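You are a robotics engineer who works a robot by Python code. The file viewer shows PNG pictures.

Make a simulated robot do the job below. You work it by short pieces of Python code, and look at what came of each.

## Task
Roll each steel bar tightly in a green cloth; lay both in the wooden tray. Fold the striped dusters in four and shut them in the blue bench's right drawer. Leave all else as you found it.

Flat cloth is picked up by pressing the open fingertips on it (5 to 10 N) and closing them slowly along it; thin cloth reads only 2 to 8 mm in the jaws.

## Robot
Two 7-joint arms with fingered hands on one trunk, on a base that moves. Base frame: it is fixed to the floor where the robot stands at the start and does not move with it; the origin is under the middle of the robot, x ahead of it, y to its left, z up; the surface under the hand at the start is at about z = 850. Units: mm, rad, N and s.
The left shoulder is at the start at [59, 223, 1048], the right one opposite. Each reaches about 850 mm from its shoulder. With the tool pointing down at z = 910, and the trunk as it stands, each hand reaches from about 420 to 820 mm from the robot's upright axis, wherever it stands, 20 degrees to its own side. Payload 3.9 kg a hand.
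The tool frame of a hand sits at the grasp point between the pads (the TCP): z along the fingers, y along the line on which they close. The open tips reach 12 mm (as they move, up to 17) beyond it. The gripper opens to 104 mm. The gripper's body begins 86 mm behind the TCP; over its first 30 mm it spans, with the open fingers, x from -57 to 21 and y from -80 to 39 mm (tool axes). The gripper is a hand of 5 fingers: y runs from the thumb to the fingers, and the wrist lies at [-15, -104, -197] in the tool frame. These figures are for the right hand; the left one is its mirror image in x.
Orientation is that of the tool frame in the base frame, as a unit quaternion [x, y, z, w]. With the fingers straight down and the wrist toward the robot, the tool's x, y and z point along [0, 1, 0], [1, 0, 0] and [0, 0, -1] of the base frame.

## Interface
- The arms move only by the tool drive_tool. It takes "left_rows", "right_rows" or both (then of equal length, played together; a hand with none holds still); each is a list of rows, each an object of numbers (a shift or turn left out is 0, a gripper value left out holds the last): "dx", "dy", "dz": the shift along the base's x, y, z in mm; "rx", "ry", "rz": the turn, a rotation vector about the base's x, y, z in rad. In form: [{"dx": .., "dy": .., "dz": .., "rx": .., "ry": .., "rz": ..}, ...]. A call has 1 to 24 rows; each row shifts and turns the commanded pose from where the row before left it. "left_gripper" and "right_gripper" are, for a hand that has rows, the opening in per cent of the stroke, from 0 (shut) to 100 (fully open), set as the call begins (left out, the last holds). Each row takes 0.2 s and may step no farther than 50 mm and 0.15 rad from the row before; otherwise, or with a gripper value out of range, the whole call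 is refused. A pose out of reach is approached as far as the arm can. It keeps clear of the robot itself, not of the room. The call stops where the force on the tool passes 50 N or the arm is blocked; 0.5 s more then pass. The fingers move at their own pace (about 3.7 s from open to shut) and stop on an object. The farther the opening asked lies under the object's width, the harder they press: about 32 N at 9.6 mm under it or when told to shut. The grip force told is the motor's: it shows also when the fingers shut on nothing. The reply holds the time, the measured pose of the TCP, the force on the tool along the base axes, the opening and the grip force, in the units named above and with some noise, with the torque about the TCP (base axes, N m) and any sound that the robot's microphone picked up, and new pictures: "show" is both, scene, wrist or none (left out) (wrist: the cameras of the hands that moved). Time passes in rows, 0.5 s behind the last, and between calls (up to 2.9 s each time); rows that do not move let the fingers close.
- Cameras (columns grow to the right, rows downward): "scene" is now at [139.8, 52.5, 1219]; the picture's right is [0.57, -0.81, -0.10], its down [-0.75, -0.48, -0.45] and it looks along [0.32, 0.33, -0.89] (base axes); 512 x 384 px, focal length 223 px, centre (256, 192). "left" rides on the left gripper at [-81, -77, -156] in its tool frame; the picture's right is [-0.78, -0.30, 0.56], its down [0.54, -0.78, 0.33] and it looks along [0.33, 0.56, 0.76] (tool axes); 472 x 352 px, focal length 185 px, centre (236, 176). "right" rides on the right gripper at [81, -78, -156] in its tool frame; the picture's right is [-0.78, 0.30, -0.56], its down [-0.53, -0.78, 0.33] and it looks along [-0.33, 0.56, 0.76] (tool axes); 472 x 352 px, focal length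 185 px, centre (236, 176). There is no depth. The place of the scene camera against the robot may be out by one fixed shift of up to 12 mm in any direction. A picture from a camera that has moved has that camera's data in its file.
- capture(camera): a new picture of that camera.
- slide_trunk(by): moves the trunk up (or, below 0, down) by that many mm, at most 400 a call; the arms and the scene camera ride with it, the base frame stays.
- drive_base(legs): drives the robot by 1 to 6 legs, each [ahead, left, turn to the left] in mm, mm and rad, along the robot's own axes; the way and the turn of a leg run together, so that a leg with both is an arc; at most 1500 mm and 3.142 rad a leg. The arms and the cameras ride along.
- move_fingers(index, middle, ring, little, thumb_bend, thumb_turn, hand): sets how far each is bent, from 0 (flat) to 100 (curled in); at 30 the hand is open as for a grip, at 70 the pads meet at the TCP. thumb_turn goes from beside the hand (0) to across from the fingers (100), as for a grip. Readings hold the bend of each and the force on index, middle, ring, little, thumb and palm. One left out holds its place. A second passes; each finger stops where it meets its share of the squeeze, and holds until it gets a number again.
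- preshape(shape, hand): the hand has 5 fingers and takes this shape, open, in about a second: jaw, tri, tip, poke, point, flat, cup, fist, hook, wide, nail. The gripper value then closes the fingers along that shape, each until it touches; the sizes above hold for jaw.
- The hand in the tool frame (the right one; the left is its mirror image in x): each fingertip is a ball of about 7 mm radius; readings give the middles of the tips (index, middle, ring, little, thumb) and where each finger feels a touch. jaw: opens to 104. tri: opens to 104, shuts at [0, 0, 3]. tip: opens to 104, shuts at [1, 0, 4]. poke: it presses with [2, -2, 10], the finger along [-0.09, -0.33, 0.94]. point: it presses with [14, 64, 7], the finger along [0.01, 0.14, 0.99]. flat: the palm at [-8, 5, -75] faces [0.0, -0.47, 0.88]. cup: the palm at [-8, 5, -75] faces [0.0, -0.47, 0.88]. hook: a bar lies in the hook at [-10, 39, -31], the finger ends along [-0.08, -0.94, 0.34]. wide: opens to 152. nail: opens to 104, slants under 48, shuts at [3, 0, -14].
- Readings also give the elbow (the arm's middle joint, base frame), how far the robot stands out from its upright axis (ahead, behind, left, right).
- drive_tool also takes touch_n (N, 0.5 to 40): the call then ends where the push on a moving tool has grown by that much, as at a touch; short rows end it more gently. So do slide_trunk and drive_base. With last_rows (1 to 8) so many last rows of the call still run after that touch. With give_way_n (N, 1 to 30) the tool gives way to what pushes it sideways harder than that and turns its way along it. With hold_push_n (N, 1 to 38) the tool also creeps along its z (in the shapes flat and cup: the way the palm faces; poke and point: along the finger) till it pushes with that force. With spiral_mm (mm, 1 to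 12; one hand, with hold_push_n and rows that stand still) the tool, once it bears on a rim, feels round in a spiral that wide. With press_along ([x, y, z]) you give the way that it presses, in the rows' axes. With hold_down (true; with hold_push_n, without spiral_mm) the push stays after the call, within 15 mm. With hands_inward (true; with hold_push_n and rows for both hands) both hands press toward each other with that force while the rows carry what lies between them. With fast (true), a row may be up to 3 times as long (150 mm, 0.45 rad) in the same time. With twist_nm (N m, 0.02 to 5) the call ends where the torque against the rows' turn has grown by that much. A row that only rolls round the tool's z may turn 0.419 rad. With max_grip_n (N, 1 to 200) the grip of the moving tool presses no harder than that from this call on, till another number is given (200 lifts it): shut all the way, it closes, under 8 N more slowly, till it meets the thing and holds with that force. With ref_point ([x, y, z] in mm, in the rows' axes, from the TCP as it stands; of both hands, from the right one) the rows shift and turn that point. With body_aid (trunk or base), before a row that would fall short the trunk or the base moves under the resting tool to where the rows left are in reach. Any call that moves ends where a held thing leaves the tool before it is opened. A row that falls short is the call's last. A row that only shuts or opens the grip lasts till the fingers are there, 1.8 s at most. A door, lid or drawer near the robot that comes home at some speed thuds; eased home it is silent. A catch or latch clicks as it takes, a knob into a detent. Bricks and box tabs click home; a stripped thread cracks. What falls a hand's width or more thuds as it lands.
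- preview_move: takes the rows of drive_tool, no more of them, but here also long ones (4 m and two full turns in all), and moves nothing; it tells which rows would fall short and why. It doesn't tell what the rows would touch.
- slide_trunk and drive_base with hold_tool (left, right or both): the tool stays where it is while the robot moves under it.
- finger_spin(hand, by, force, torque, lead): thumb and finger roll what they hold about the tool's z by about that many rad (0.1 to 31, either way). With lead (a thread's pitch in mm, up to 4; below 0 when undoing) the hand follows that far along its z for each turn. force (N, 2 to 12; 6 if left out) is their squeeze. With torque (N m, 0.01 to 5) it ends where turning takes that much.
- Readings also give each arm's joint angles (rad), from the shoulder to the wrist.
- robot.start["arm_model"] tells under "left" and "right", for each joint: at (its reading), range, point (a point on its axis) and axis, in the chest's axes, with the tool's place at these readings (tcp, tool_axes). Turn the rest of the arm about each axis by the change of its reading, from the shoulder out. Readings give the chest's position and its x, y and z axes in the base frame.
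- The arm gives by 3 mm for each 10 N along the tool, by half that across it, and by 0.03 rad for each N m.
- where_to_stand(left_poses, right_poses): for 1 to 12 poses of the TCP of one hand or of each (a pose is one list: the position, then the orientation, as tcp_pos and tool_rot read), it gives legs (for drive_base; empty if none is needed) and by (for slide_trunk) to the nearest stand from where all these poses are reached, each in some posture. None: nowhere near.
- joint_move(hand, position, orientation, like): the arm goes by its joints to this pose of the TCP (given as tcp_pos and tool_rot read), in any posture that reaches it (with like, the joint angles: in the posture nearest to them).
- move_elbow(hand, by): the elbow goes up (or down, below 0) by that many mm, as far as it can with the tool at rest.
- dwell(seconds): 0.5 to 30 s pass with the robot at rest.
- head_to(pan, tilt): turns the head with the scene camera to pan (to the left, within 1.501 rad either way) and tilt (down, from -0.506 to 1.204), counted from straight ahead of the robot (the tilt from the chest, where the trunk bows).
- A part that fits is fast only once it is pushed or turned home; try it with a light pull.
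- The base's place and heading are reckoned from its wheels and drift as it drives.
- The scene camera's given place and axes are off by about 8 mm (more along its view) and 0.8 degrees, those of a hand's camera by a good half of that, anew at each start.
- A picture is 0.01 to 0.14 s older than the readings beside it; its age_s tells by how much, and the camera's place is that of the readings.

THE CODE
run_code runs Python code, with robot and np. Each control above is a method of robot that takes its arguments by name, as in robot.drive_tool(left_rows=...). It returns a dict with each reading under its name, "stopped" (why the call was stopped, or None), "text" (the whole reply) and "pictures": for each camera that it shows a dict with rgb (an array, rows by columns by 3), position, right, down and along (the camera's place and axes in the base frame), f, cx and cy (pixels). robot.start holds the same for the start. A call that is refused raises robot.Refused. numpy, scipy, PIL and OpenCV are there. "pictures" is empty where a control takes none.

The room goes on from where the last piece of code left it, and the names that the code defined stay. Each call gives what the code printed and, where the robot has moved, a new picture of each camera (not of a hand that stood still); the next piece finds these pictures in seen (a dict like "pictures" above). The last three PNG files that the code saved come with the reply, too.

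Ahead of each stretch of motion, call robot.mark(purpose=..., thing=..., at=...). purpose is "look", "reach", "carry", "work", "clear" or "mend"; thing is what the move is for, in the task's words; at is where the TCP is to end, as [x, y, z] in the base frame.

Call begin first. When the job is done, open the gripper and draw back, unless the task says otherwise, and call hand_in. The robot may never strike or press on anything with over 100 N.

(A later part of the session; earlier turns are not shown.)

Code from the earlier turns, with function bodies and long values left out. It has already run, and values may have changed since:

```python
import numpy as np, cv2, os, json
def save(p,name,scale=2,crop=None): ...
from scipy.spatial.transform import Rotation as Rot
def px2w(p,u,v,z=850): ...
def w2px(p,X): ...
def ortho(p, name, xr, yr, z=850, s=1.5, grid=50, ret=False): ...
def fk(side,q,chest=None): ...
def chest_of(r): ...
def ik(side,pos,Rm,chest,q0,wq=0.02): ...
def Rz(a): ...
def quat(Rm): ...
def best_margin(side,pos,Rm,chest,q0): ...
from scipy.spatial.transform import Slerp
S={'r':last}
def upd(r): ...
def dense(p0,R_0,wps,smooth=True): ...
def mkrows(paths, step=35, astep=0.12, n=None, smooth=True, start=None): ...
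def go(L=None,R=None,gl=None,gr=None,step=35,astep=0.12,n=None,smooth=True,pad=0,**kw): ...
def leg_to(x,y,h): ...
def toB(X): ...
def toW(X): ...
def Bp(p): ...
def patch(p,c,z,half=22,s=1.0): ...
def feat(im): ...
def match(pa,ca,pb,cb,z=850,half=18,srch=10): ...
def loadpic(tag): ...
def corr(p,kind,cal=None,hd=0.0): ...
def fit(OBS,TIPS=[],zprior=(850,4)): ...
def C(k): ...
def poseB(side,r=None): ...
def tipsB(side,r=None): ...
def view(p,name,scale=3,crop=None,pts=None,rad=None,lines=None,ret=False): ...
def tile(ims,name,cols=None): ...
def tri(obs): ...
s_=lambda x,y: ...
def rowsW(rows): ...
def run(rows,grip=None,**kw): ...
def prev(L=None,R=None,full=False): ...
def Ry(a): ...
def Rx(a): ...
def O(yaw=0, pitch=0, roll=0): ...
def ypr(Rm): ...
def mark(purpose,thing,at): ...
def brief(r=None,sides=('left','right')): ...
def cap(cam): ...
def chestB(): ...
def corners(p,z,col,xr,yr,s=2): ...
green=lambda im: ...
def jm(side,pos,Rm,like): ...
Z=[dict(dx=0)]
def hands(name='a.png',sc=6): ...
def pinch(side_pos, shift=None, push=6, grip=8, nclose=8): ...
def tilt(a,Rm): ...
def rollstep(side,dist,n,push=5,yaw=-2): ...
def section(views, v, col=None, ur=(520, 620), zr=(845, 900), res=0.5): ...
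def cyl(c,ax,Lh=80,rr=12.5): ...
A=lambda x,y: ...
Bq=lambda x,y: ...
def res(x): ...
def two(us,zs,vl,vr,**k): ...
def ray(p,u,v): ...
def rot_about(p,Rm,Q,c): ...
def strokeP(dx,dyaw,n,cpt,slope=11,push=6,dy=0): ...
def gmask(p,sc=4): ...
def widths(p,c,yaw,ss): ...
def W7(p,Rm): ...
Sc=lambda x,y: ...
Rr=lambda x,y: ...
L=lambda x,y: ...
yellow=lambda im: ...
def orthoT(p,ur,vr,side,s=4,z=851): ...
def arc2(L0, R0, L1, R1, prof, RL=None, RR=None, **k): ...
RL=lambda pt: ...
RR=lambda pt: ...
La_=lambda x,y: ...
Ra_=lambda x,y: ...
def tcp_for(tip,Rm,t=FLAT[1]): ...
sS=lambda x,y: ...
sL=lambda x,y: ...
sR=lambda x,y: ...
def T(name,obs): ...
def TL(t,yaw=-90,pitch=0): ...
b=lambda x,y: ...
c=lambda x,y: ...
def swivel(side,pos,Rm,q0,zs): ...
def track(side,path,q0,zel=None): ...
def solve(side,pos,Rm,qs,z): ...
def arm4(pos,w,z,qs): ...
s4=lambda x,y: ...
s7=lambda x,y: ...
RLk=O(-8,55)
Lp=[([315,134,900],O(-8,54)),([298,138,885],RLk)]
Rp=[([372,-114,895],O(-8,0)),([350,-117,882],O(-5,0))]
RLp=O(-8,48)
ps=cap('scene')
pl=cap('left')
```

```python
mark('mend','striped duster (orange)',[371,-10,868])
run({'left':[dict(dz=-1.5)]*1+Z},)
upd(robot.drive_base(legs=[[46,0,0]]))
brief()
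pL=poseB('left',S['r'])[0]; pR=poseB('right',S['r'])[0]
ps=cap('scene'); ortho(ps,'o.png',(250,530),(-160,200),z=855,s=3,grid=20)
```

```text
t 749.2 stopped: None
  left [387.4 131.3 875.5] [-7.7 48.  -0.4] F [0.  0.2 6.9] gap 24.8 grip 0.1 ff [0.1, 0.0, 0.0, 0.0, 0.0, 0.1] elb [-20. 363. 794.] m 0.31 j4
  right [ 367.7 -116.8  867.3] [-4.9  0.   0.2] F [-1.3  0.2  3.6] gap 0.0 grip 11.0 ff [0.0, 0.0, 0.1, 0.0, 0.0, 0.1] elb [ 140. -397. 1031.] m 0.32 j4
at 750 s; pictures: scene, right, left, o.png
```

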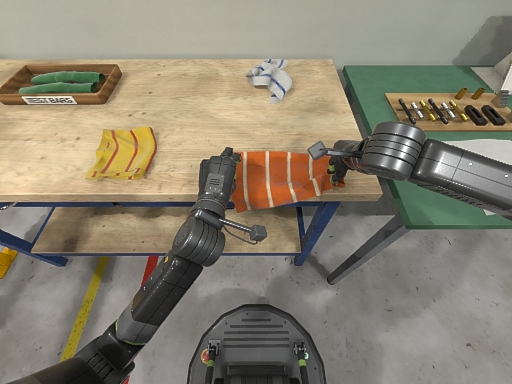

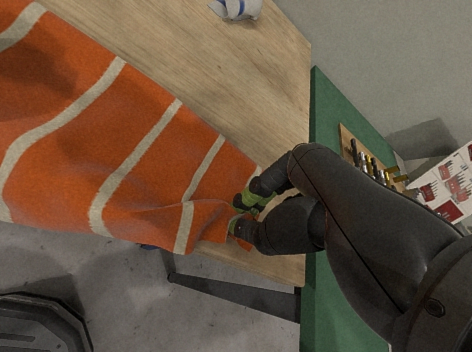

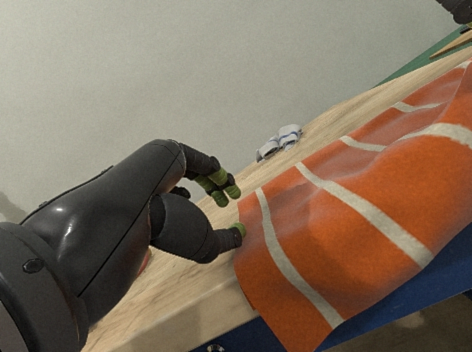

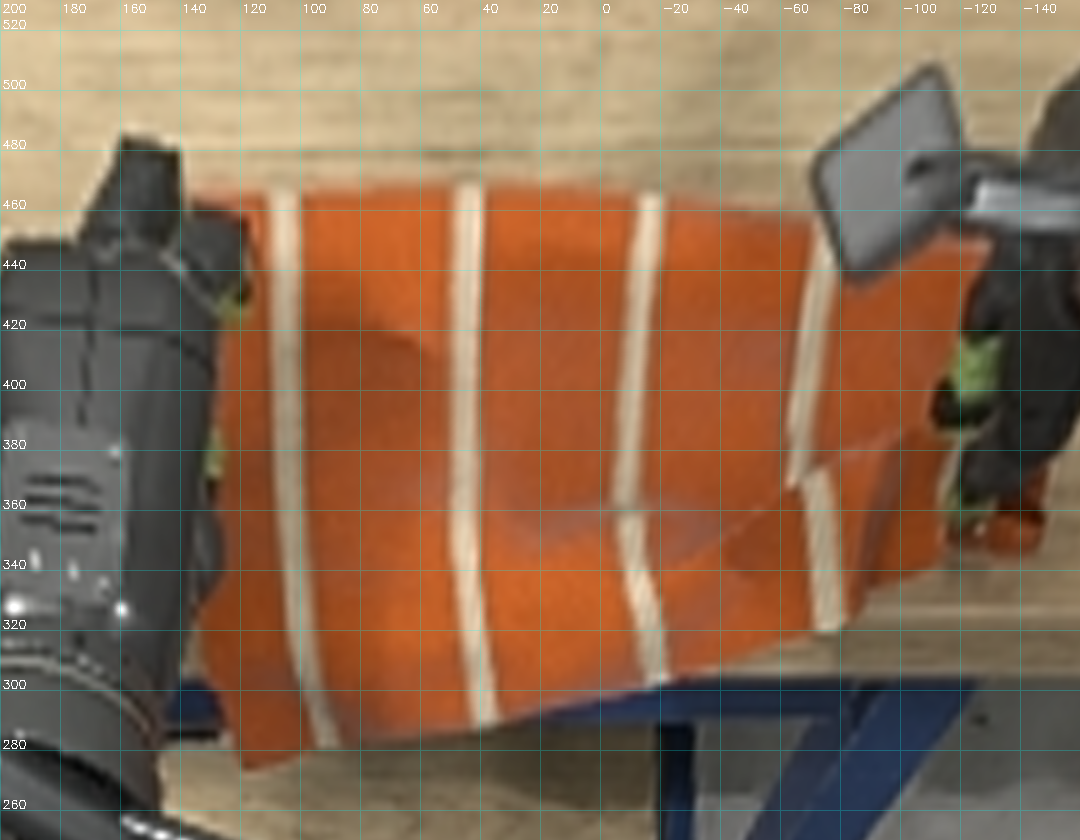

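```python
ps=cap('scene'); pl=cap('left'); pr=cap('right')
brief()
view(ps,'a_s.png',3)
tile([view(pl,None,2,ret=True) if False else pl['rgb'], pr['rgb']],'a_lr.png',2) if False else None
```

```text
t 749.2 stopped: None
  left [387.4 131.3 875.5] [-7.7 48.  -0.4] F [0.  0.2 6.9] gap 24.8 grip 0.1 ff [0.1, 0.0, 0.0, 0.0, 0.0, 0.1] elb [-20. 363. 794.] m 0.31 j4
  right [ 367.7 -116.8  867.3] [-4.9  0.   0.2] F [-1.3  0.2  3.6] gap 0.0 grip 11.0 ff [0.0, 0.0, 0.1, 0.0, 0.0, 0.1] elb [ 140. -397. 1031.] m 0.32 j4
at 750 s; pictures: a_s.png
```

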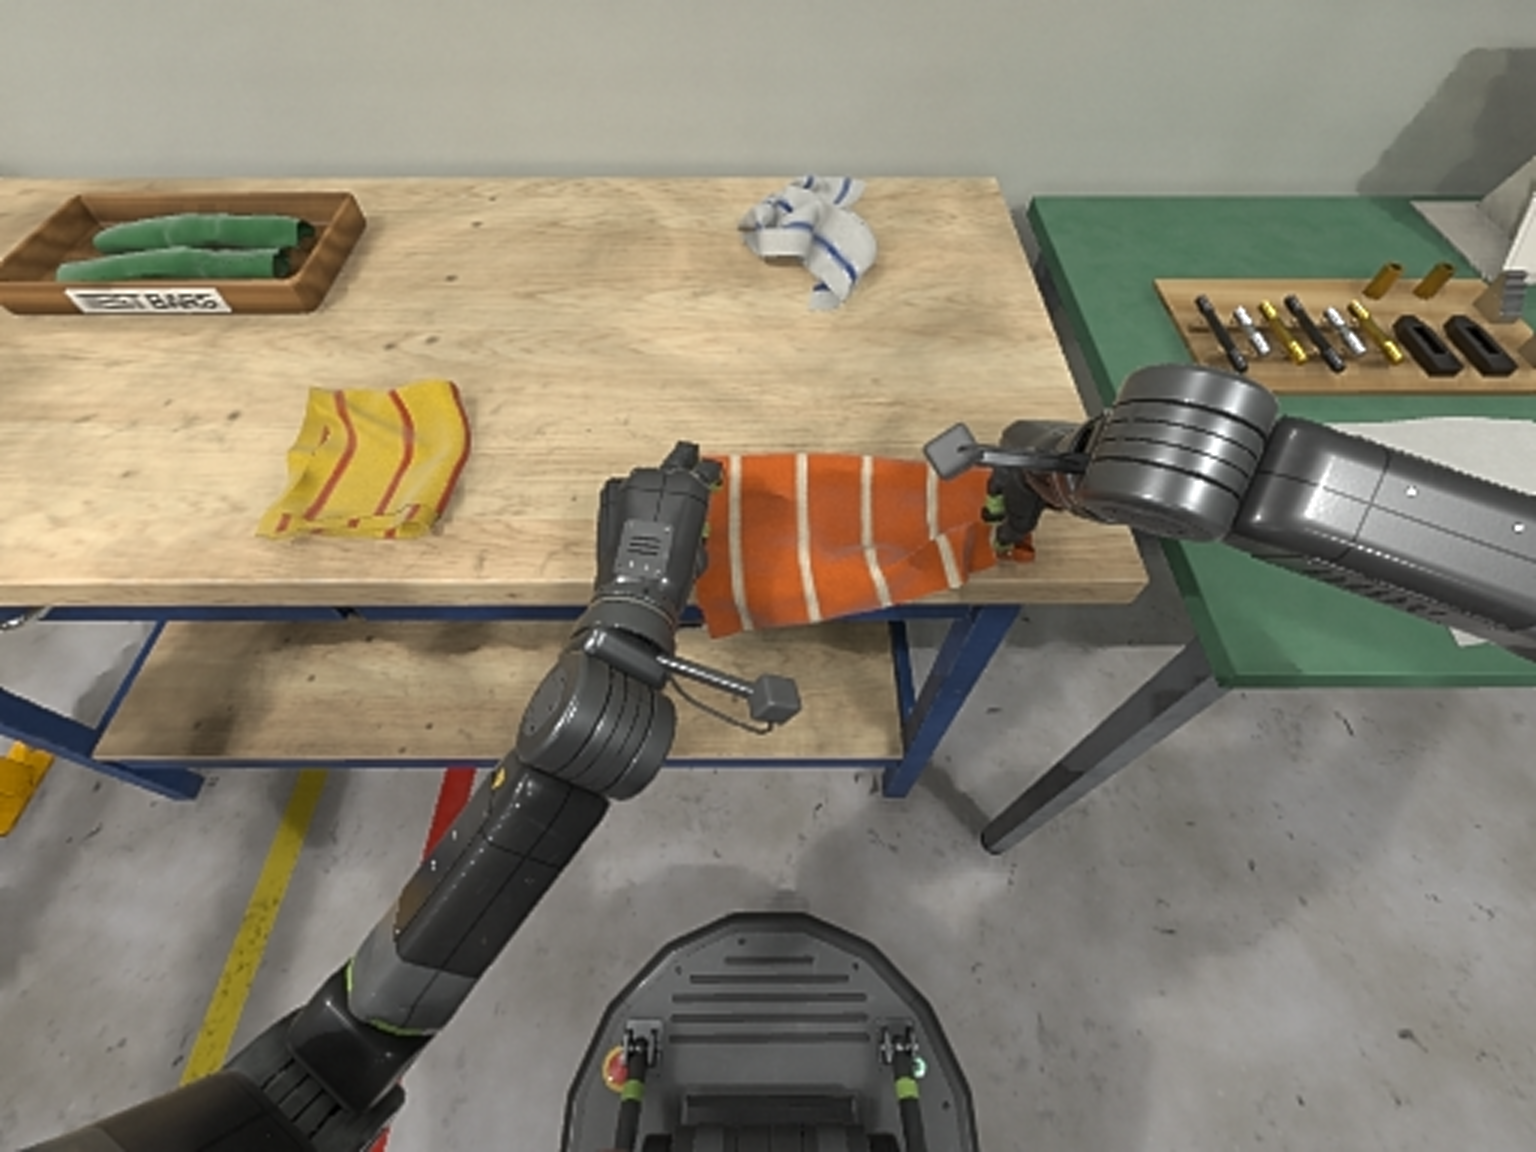

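```python
ortho(ps,'a_o.png',(230,620),(-250,260),z=851,s=3,grid=50)
tile([view(pl,None,2,ret=True),view(pr,None,2,ret=True)],'a_lr.png',2)
print(tipsB('left').round(1)); print(tipsB('right').round(1))
print(S['r']['text'])
```

```text
[[401.2 120.  887.5]
 [404.3 137.7 885.2]
 [346.3 162.3 907.1]
 [342.6 174.2 910.8]
 [375.7 133.8 859.9]]
[[ 370.6 -108.2  863. ]
 [ 370.2 -126.4  863.4]
 [ 361.6 -141.7  933.1]
 [ 358.8 -153.9  936.4]
 [ 357.9 -117.1  863.1]]
t: 749.2
left_tcp_pos: [350.1, 211.6, 875.5]
left_tool_rot: [0.62, 0.671, 0.297, 0.278]
left_wrist_force: [0.0, 0.2, 6.9]
left_torque: [-0.06, 0.03, 0.01]
left_finger_gap: 24.8
left_grip_force: 0.1
left_shape: tri
left_bend: [61.0, 61.0, 95.0, 96.0, 60.0, 100.0]
left_finger forces: [0.1, 0.0, 0.0, 0.0, 0.0, 0.1]
left_fingertips: [[-9.3, 19.0, 3.3], [8.7, 17.8, 5.2], [24.8, -6.6, -54.7], [36.1, -7.4, -61.2], [0.9, -19.6, 1.5]]
left_joint angles: [0.162, 0.237, -0.639, 2.204, -0.62, -0.869, 0.742]
left_elbow: [-98.0, 350.0, 794.0]
right_tcp_pos: [384.2, -34.9, 867.3]
right_tool_rot: [0.659, 0.752, 0.001, -0.001]
right_wrist_force: [-1.3, -0.1, 3.6]
right_torque: [-0.03, -0.03, -0.02]
right_finger_gap: 0.0
right_grip_force: 11.0
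right_shape: tri
right_bend: [70.0, 71.0, 100.0, 100.0, 70.0, 100.0]
right_finger forces: [0.0, 0.0, 0.1, 0.0, 0.0, 0.1]
right_fingertips: [[8.8, 2.2, 4.3], [-9.4, 3.3, 3.9], [-25.1, -3.9, -65.9], [-37.5, -5.7, -69.2], [-1.1, -9.7, 4.2]]
right_joint angles: [1.237, 0.922, -1.246, 2.189, 0.733, -1.511, 1.278]
right_elbow: [222.0, -358.0, 1031.0]
trunk travel left (down, up): [-232.0, 160.0]
robot x, y, heading: [-105.8, 51.2, 0.215]
stands out: [510.0, 400.0, 360.0, 540.0]
chest position: [-112.3, 50.5, 1116.2]
chest axes: [[0.9718, 0.2175, -0.0916], [-0.2184, 0.9759, 0.0008], [0.0895, 0.0193, 0.9958]]
head pan, tilt: [0.0, 0.899]
at 750 s; pictures: a_o.png, a_lr.png
```

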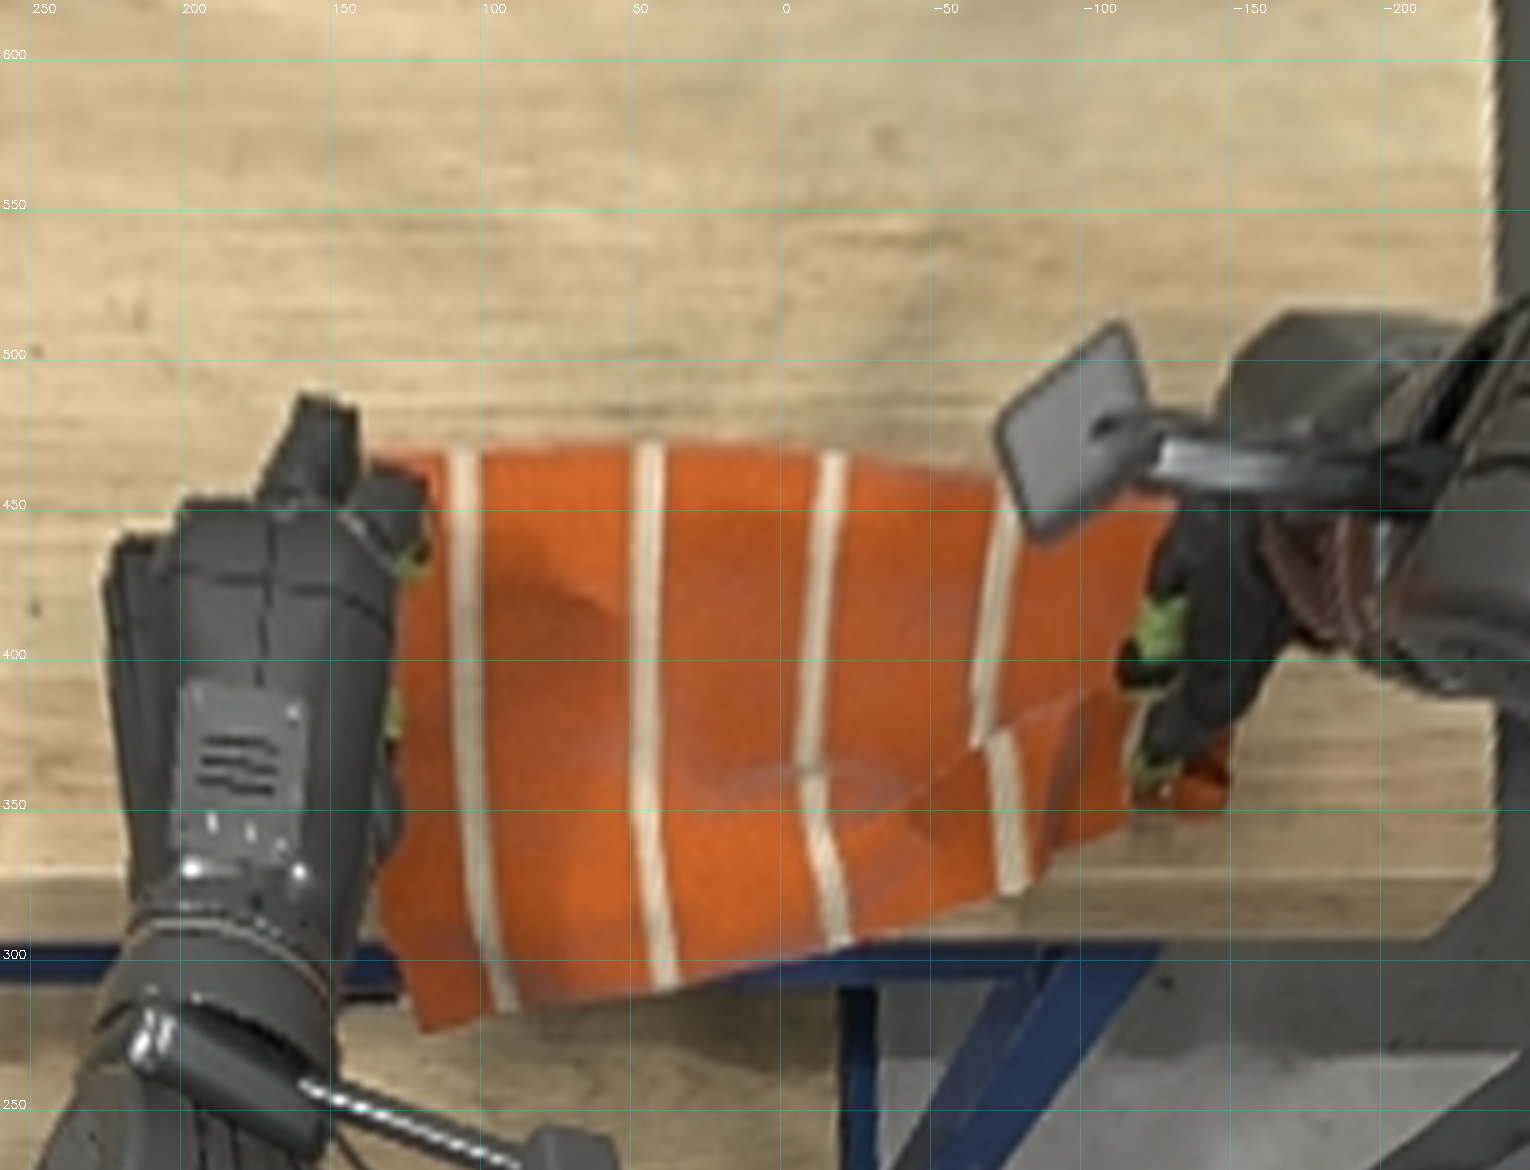

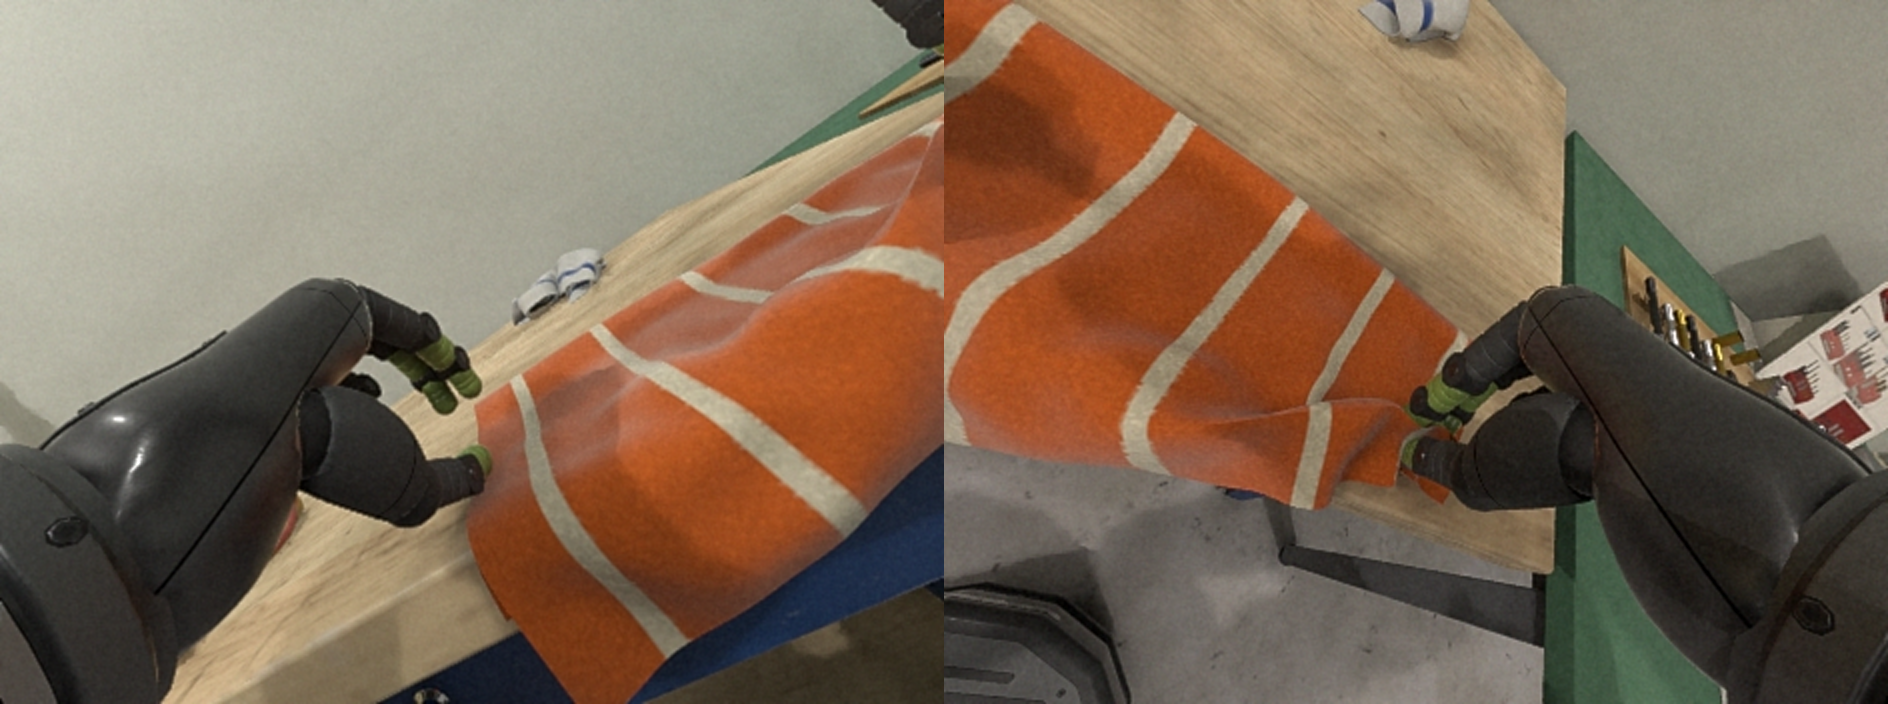

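```python
pL,RL=poseB('left',S['r']); pR,RR=poseB('right',S['r'])
d=np.array([22,115,0.])
prev(L=[(pL+d,None)],R=[(pR+d,None)])
mark('work','orange striped duster',pR+d)
rows={'left':[dict(dx=d[0]/7,dy=d[1]/7)]*7,'right':[dict(dx=d[0]/7,dy=d[1]/7,dz=0.3)]*7}
run(rows)
brief()
ps=cap('scene'); pl=cap('left'); pr=cap('right')
ortho(ps,'a_o.png',(230,620),(-150,360),z=851,s=3,grid=50)
tile([view(pl,None,2,ret=True),view(pr,None,2,ret=True)],'a_lr.png',2)
```

```text
PREV: every row is in reach
t 752.3 stopped: None
  left [409.6 247.4 876.7] [-7.7 47.8 -0.3] F [-0.3 -0.2  3.6] gap 22.4 grip 0.1 ff [0.0, 0.0, 0.0, 0.1, 0.0, 0.0] elb [-30. 466. 833.] m 0.28 j4
  right [390.3  -1.9 868.9] [-4.9 -0.1  0.1] F [-0.2  0.5  0.6] gap 0.0 grip 10.8 ff [0.0, 0.0, 0.0, 0.0, 0.0, 0.0] elb [ 216. -298. 1011.] m 0.33 j6
at 752 s; pictures: scene, right, left, a_o.png, a_lr.png
```

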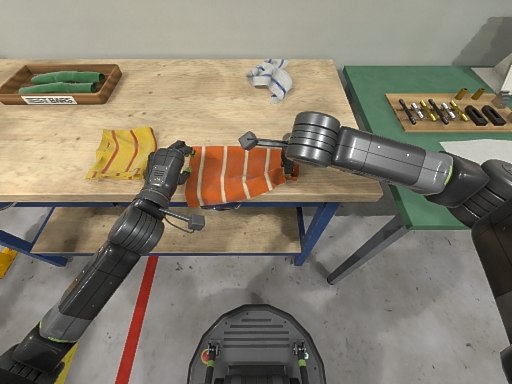

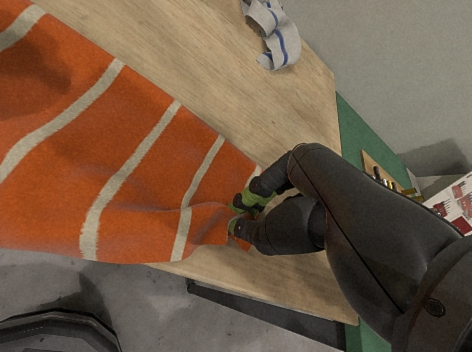

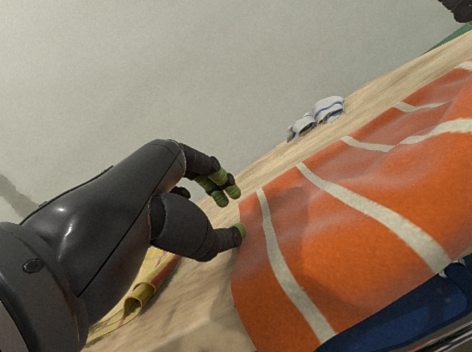

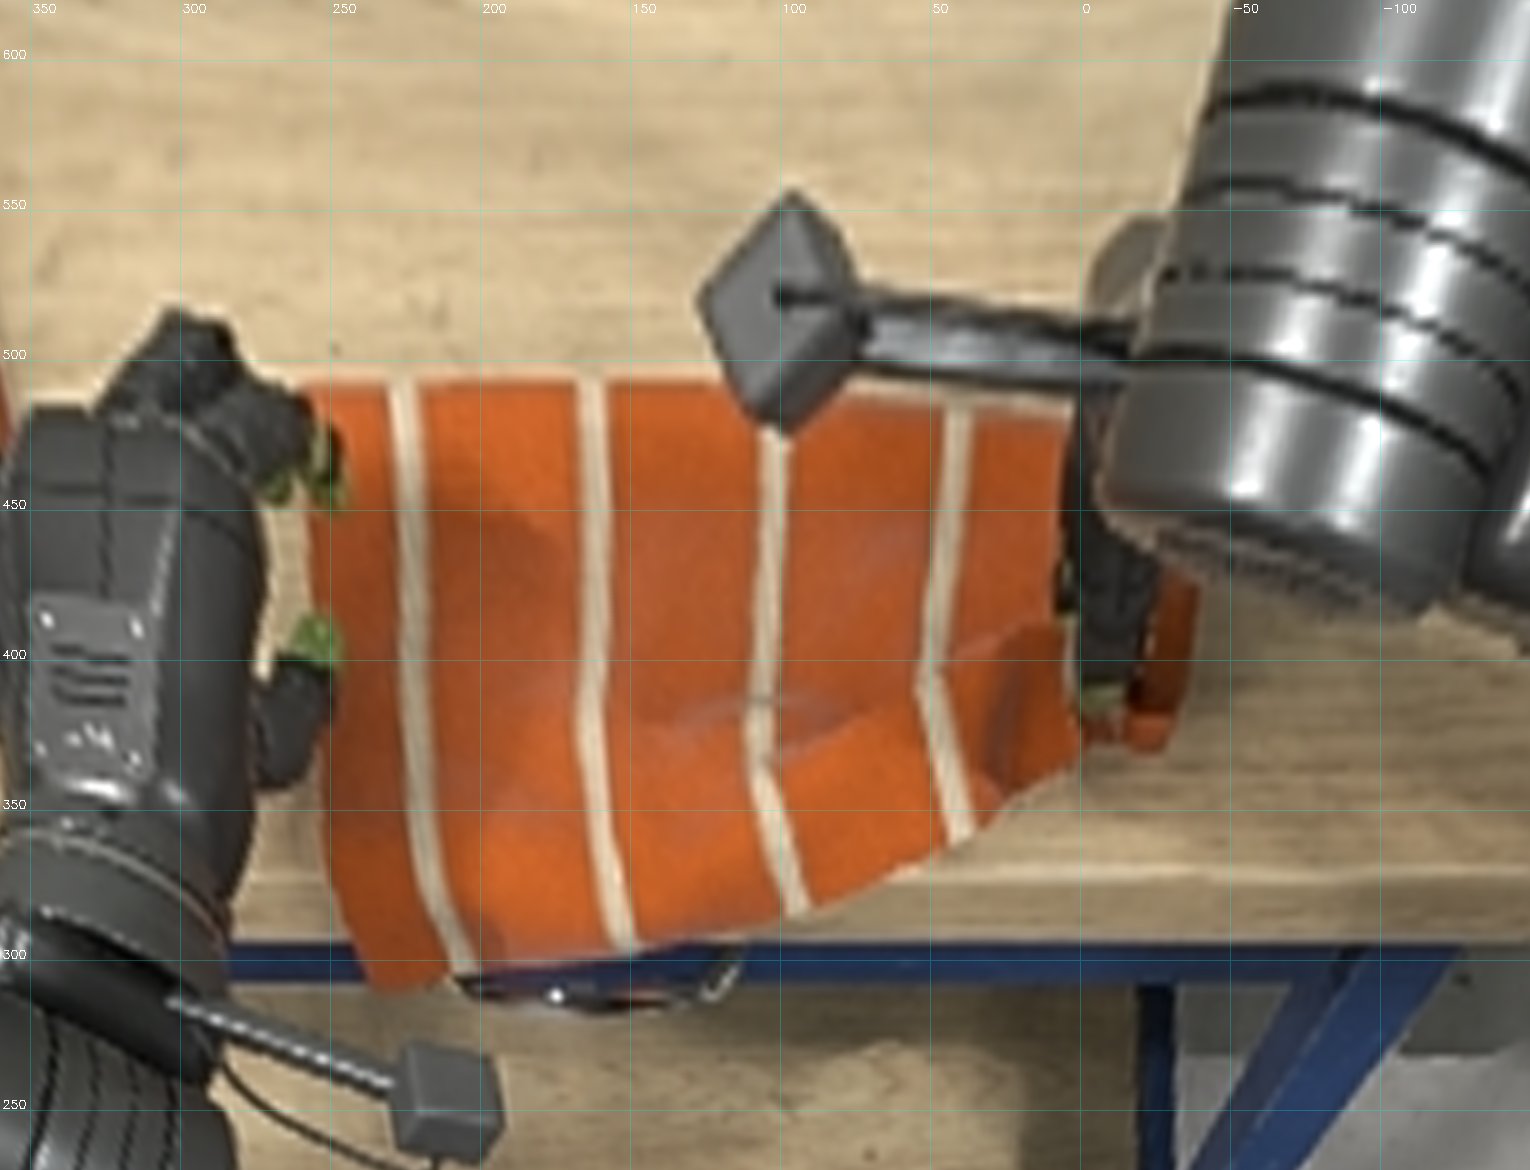

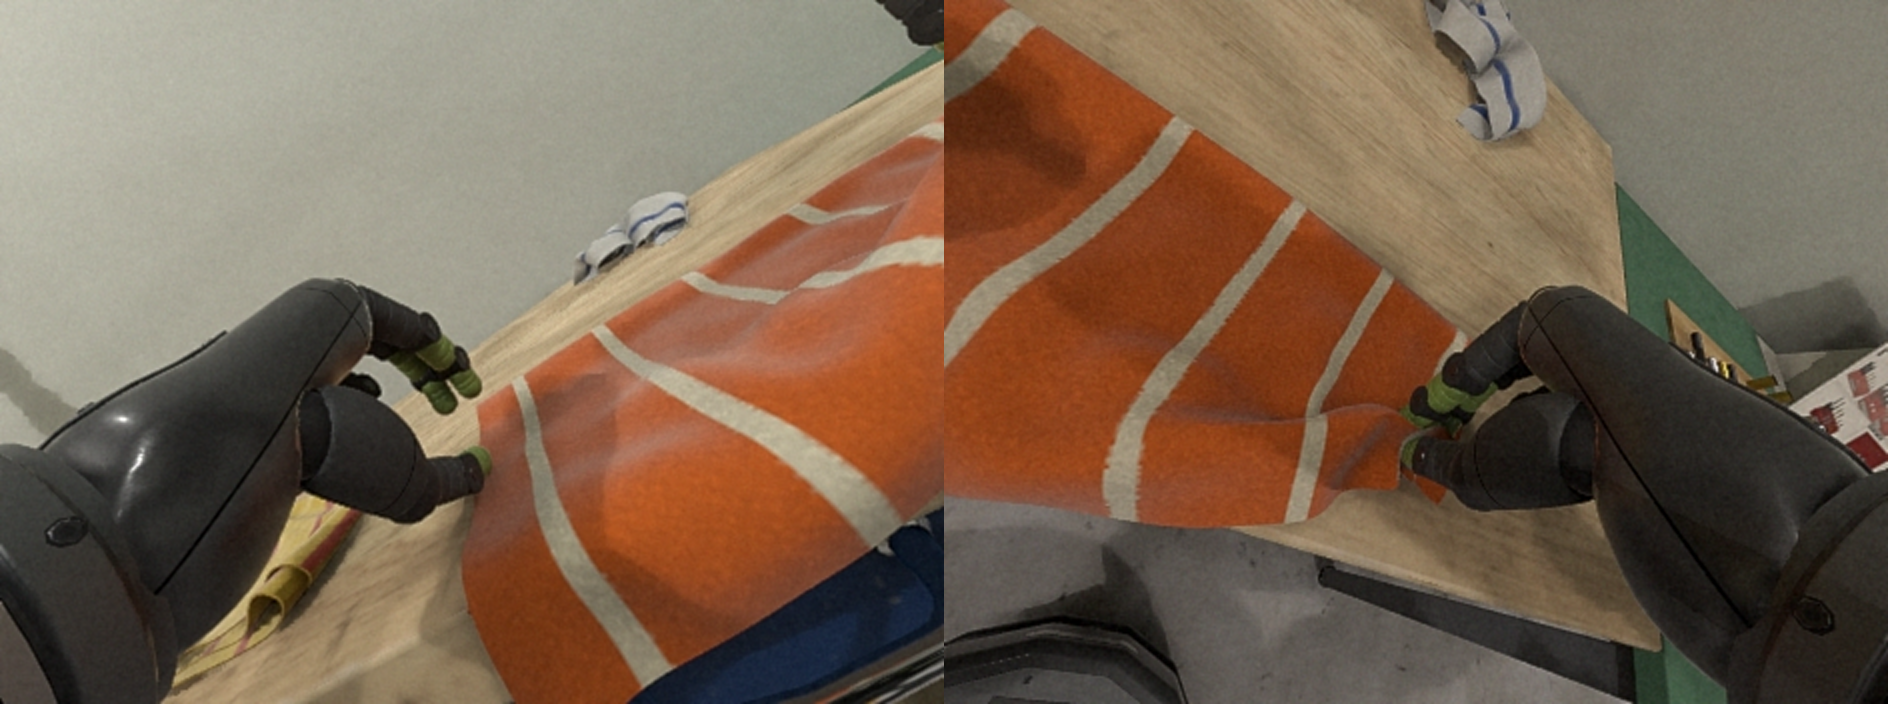

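```python
for nm,(x,y) in dict(s2=((1182-944)/2,114/2),s3=((1299-944)/2,200/2),s4=((1389-944)/2,270/2),s5=((1459-944)/2,334/2)).items():
    print(nm,[px2w(pr,x,y,z).round(1) for z in (853,858,863)])
pL,RL=poseB('left',S['r']); pR,RR=poseB('right',S['r'])
Lw=[(pL+[0,0,45],O(-20,40)),(np.array([450,130,945.]),O(-65,15)),(np.array([466,25,915.]),O(-90,0.3))]
Rw=[(pR+[0,0,1],O(-5,6)),(pR+[0,0,3],O(-5,18)),(pR+[0,0,4],O(-5,27))]
prev(L=Lw,R=Rw)
prev(L=Lw+[(np.array([466,5,866.]),O(-90,0.3))],R=Rw+[Rw[-1]])
```

```text
s2 [array([494.6, 170.4, 853. ]), array([489.5, 167.9, 858. ]), array([484.4, 165.5, 863. ])]
s3 [array([490.5, 103.4, 853. ]), array([485.5, 102.9, 858. ]), array([480.5, 102.5, 863. ])]
s4 [array([483.9,  38.9, 853. ]), array([479. ,  40.3, 858. ]), array([474.2,  41.8, 863. ])]
s5 [array([470.4, -22.2, 853. ]), array([466. , -18.9, 858. ]), array([461.6, -15.7, 863. ])]
PREV: every row is in reach
PREV: every row is in reach
at 752 s; pictures: scene
```

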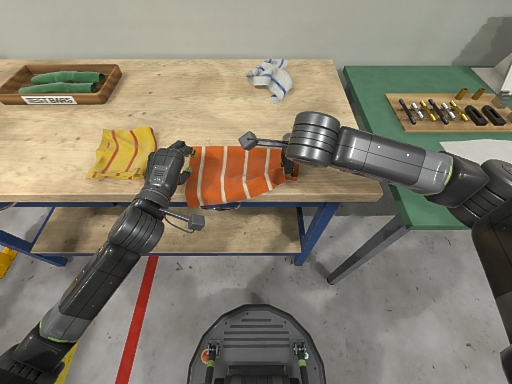

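```python
def caps_(side,p,Rm):
    m=np.array([1 if side=='right' else -1,1,1])
    C=[((81,-78,-156),(81,-78,-156),22),((81,-78,-156),(0,-85,-170),8),((-17,-20,-100),(-15,-104,-197),42),((-15,-104,-197),(-15,-104,-197),48),((0,45,-55),(-17,10,-100),26),((0,45,-55),(0,8,0),17),((0,-10,0),(0,-50,-70),16)]
    return [(p+Rm@(np.array(a)*m),p+Rm@(np.array(b)*m),r) for a,b,r in C]
def clear(pl_,Rl,pr_,Rr):
    t=np.linspace(0,1,12)[:,None]; best=(1e9,)
    for i,(a,b,r) in enumerate(caps_('left',np.array(pl_,float),Rl)):
        for j,(c,d_,s) in enumerate(caps_('right',np.array(pr_,float),Rr)):
            D=np.linalg.norm((a+t*(b-a))[:,None]-(c+t*(d_-c))[None],axis=-1).min()-r-s
            if D<best[0]: best=(round(D,1),i,j)
    return best
def clearpath(Lw,Rw):
    A=[poseB('left',S['r'])]+list(Lw); B=[poseB('right',S['r'])]+list(Rw); out=[]
    for k in range(len(Lw)):
        if A[k+1][1] is None: A[k+1]=(A[k+1][0],A[k][1])
        if B[k+1][1] is None: B[k+1]=(B[k+1][0],B[k][1])
        sl=Slerp([0,1],Rot.from_matrix([A[k][1],A[k+1][1]])); sr=Slerp([0,1],Rot.from_matrix([B[k][1],B[k+1][1]]))
        out.append(min(clear(np.array(A[k][0])*(1-t)+np.array(A[k+1][0])*t,sl(t).as_matrix(),np.array(B[k][0])*(1-t)+np.array(B[k+1][0])*t,sr(t).as_matrix()) for t in np.linspace(0,1,6)))
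    print('clear',out)
Lw=[(pL+[0,0,45],O(-20,40)),(np.array([455,140,940.]),O(-72,12)),(np.array([462,15,900.]),O(-98,0.3))]
Rw=[(pR+[0,0,1],O(-5,10)),(pR+[0,0,3],O(-5,23)),(pR+[0,0,4],O(-5,28))]
clearpath(Lw+[(np.array([457,-5,866.]),O(-100,0.3))],Rw+[Rw[-1]])
prev(L=Lw,R=Rw)
mark('reach','orange striped duster',[457,-5,866])
go(L=Lw,R=Rw,gl=42)
brief()
ps=cap('scene'); pl=cap('left'); pr=cap('right')
tile([orthoT(pl,(380,530),(-80,100),['left','right'],s=5,z=856),orthoT(pr,(380,530),(-80,100),['left','right'],s=5,z=856)],'a_o.png',2)
tile([view(pl,None,2,ret=True),view(pr,None,2,ret=True)],'a_lr.png',2)
```

```text
clear [(np.float64(108.4), 0, 0), (np.float64(88.3), 4, 4), (np.float64(5.5), 4, 4), (np.float64(7.0), 4, 4)]
PREV: every row is in reach
t 756.5 stopped: None
  left [461.6  13.  897.6] [-98.1   0.5  -0.1] F [ 1.1 -0.3 -0.8] gap 42.5 grip 0.0 ff [0.0, 0.0, 0.0, 0.0, 0.0, 0.1] elb [ 262.  311. 1046.] m 0.49 j2
  right [390.2  -3.1 872. ] [-5.1 27.8  0.1] F [-0.2  0.   0.3] gap 0.0 grip 10.8 ff [0.1, 0.1, 0.0, 0.1, 0.1, 0.0] elb [ 203. -304.  989.] m 0.28 j6
at 757 s; pictures: scene, right, left, a_o.png, a_lr.png
```

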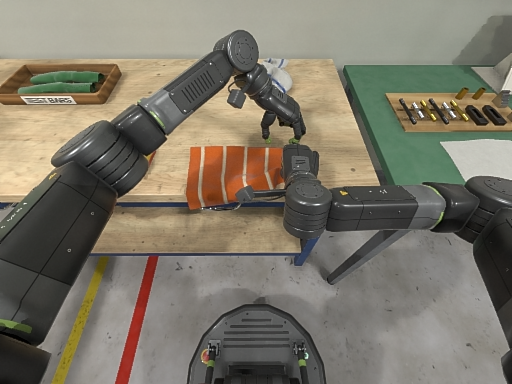

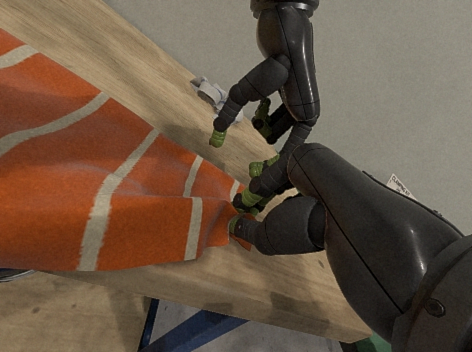

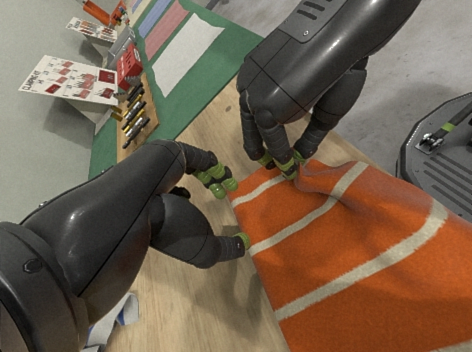

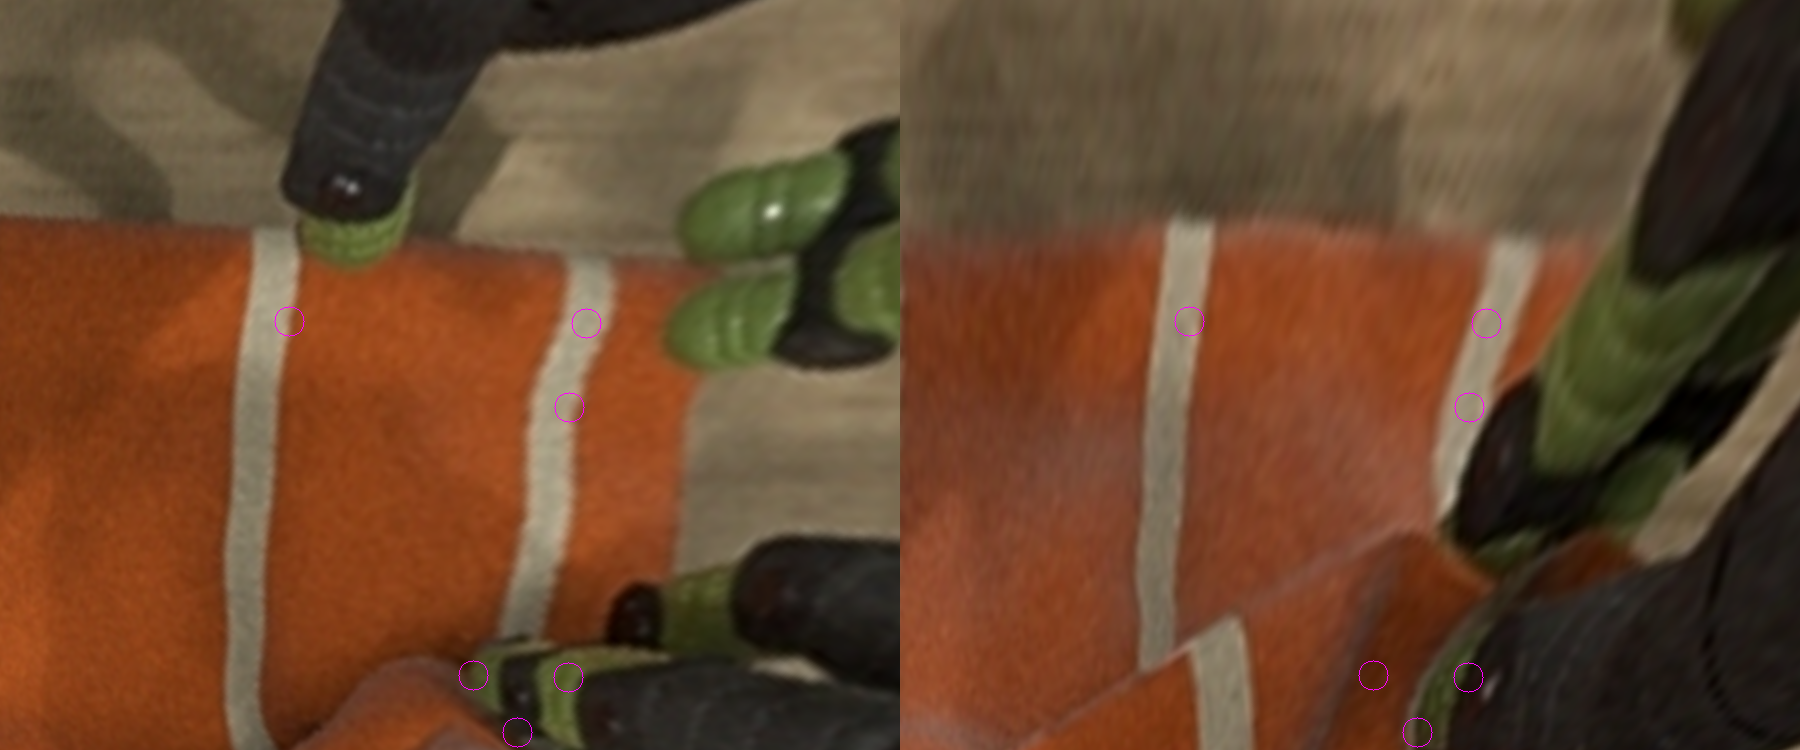

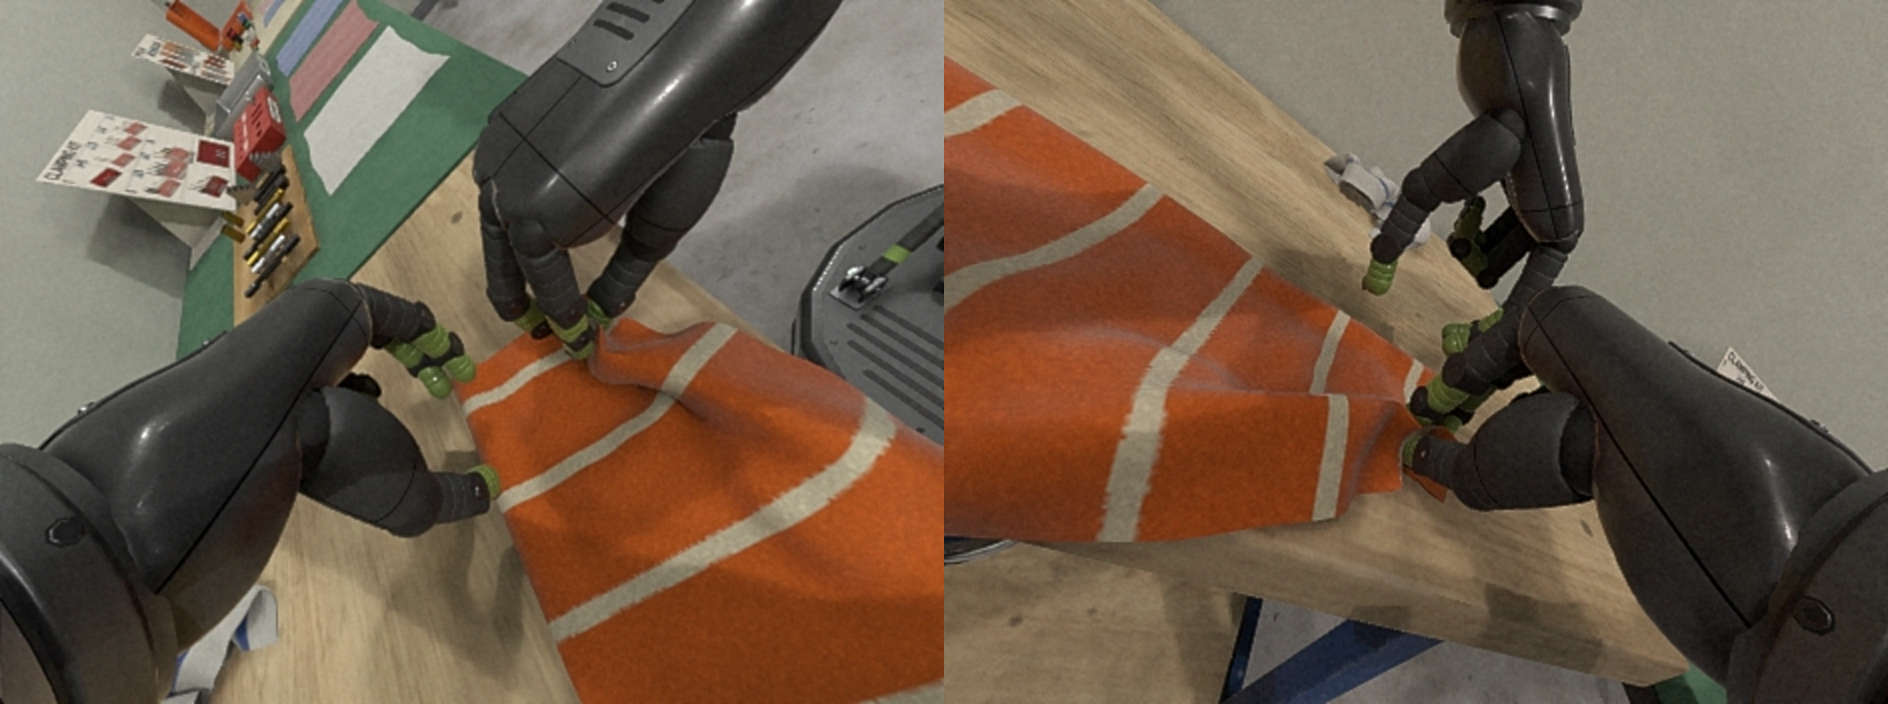

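```python
go(L=[(np.array([461,1,876.]),O(-97,0.3)),(np.array([461,0,866.]),O(-97,0.3))],step=15)
pinch({'left':(0,0)},8.5,grip=11)
ps=cap('scene'); pl=cap('left'); pr=cap('right')
tile([view(pl,None,5,crop=(170,130,330,270),ret=True),view(pr,None,5,crop=(160,120,320,260),ret=True)],'a_lr.png',2)
```

```text
t 763.6 stopped: None
  left [460.9  -0.  864. ] [-96.9   0.4   0.2] F [-0.4 -0.2  5.6] gap 0.0 grip 11.5 ff [0.0, 0.0, 0.0, 0.0, 0.0, 0.0] elb [ 259.  300. 1029.] m 0.46 j2
  tips left [[-9.4, 4.4, 4.0], [8.7, 3.0, 5.1], [24.8, -4.0, -66.1], [36.0, -6.2, -69.7], [-0.3, -11.2, 3.6]]
at 764 s; pictures: scene, left, a_lr.png
```

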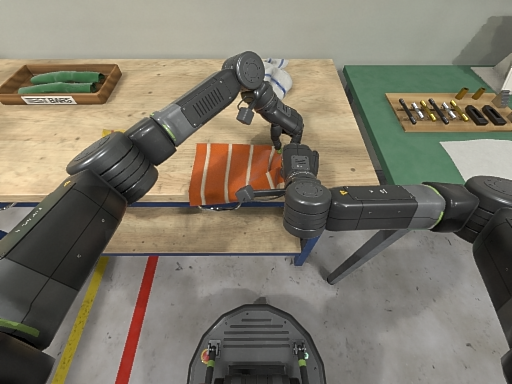

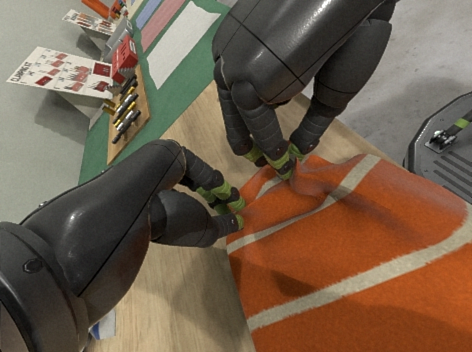

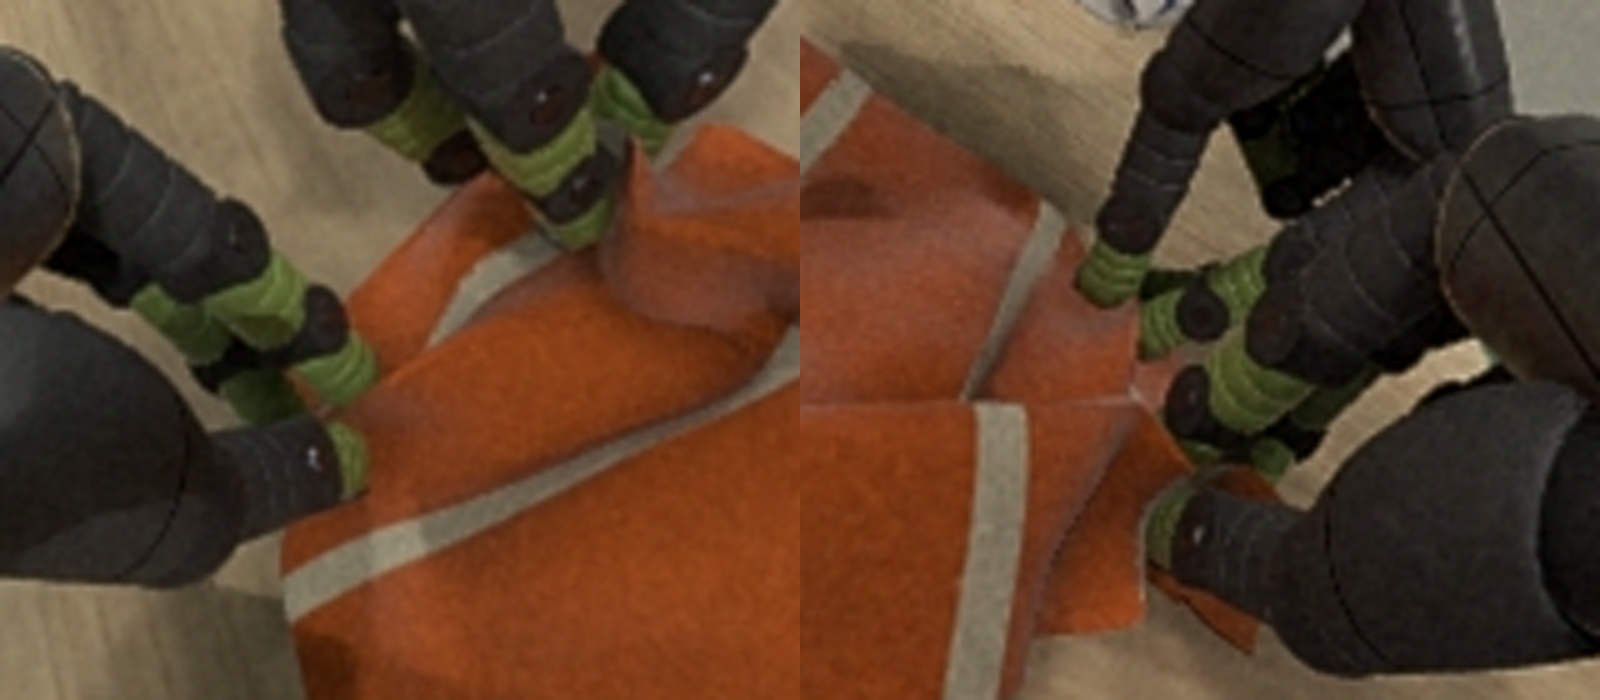

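```python
pL,RL=poseB('left',S['r']); pR,RR=poseB('right',S['r'])
mark('work','orange striped duster',[390,190,1150])
Lw=[(pL+[1,1,15],None),(np.array([472,15,925.]),O(-95,0.3))]
Rw=[(pR+[0,1,12],None),(np.array([388,14,925.]),O(-5,28))]
prev(L=Lw,R=Rw)
go(L=Lw,R=Rw,step=15)
brief(); print(S['r']['left_fingertips'])
ps=cap('scene'); pl=cap('left'); pr=cap('right')
tile([view(pl,None,2,ret=True),view(pr,None,2,ret=True)],'a_lr.png',2)
view(ps,'a_s.png',6,crop=(160,90,360,240))
```

```text
PREV: every row is in reach
t 765.8 stopped: None
  left [472.9  15.8 921.5] [-95.    0.1  -0. ] F [ 0.5 -0.5 -0.4] gap 0.0 grip 11.3 ff [0.0, 0.1, 0.0, 0.0, 0.1, 0.0] elb [ 264.  307. 1058.] m 0.48 j2
  right [388.6  14.6 925.5] [-5.1 27.8 -0.1] F [0.1 0.2 0. ] gap 0.0 grip 10.9 ff [0.0, 0.0, 0.0, 0.0, 0.0, 0.0] elb [ 224. -283. 1010.] m 0.16 j6
[[-9.4, 3.2, 4.6], [8.7, 3.0, 5.1], [24.8, -4.0, -66.1], [36.0, -6.2, -69.7], [0.2, -11.3, 4.2]]
at 766 s; pictures: scene, right, left, a_lr.png, a_s.png
```

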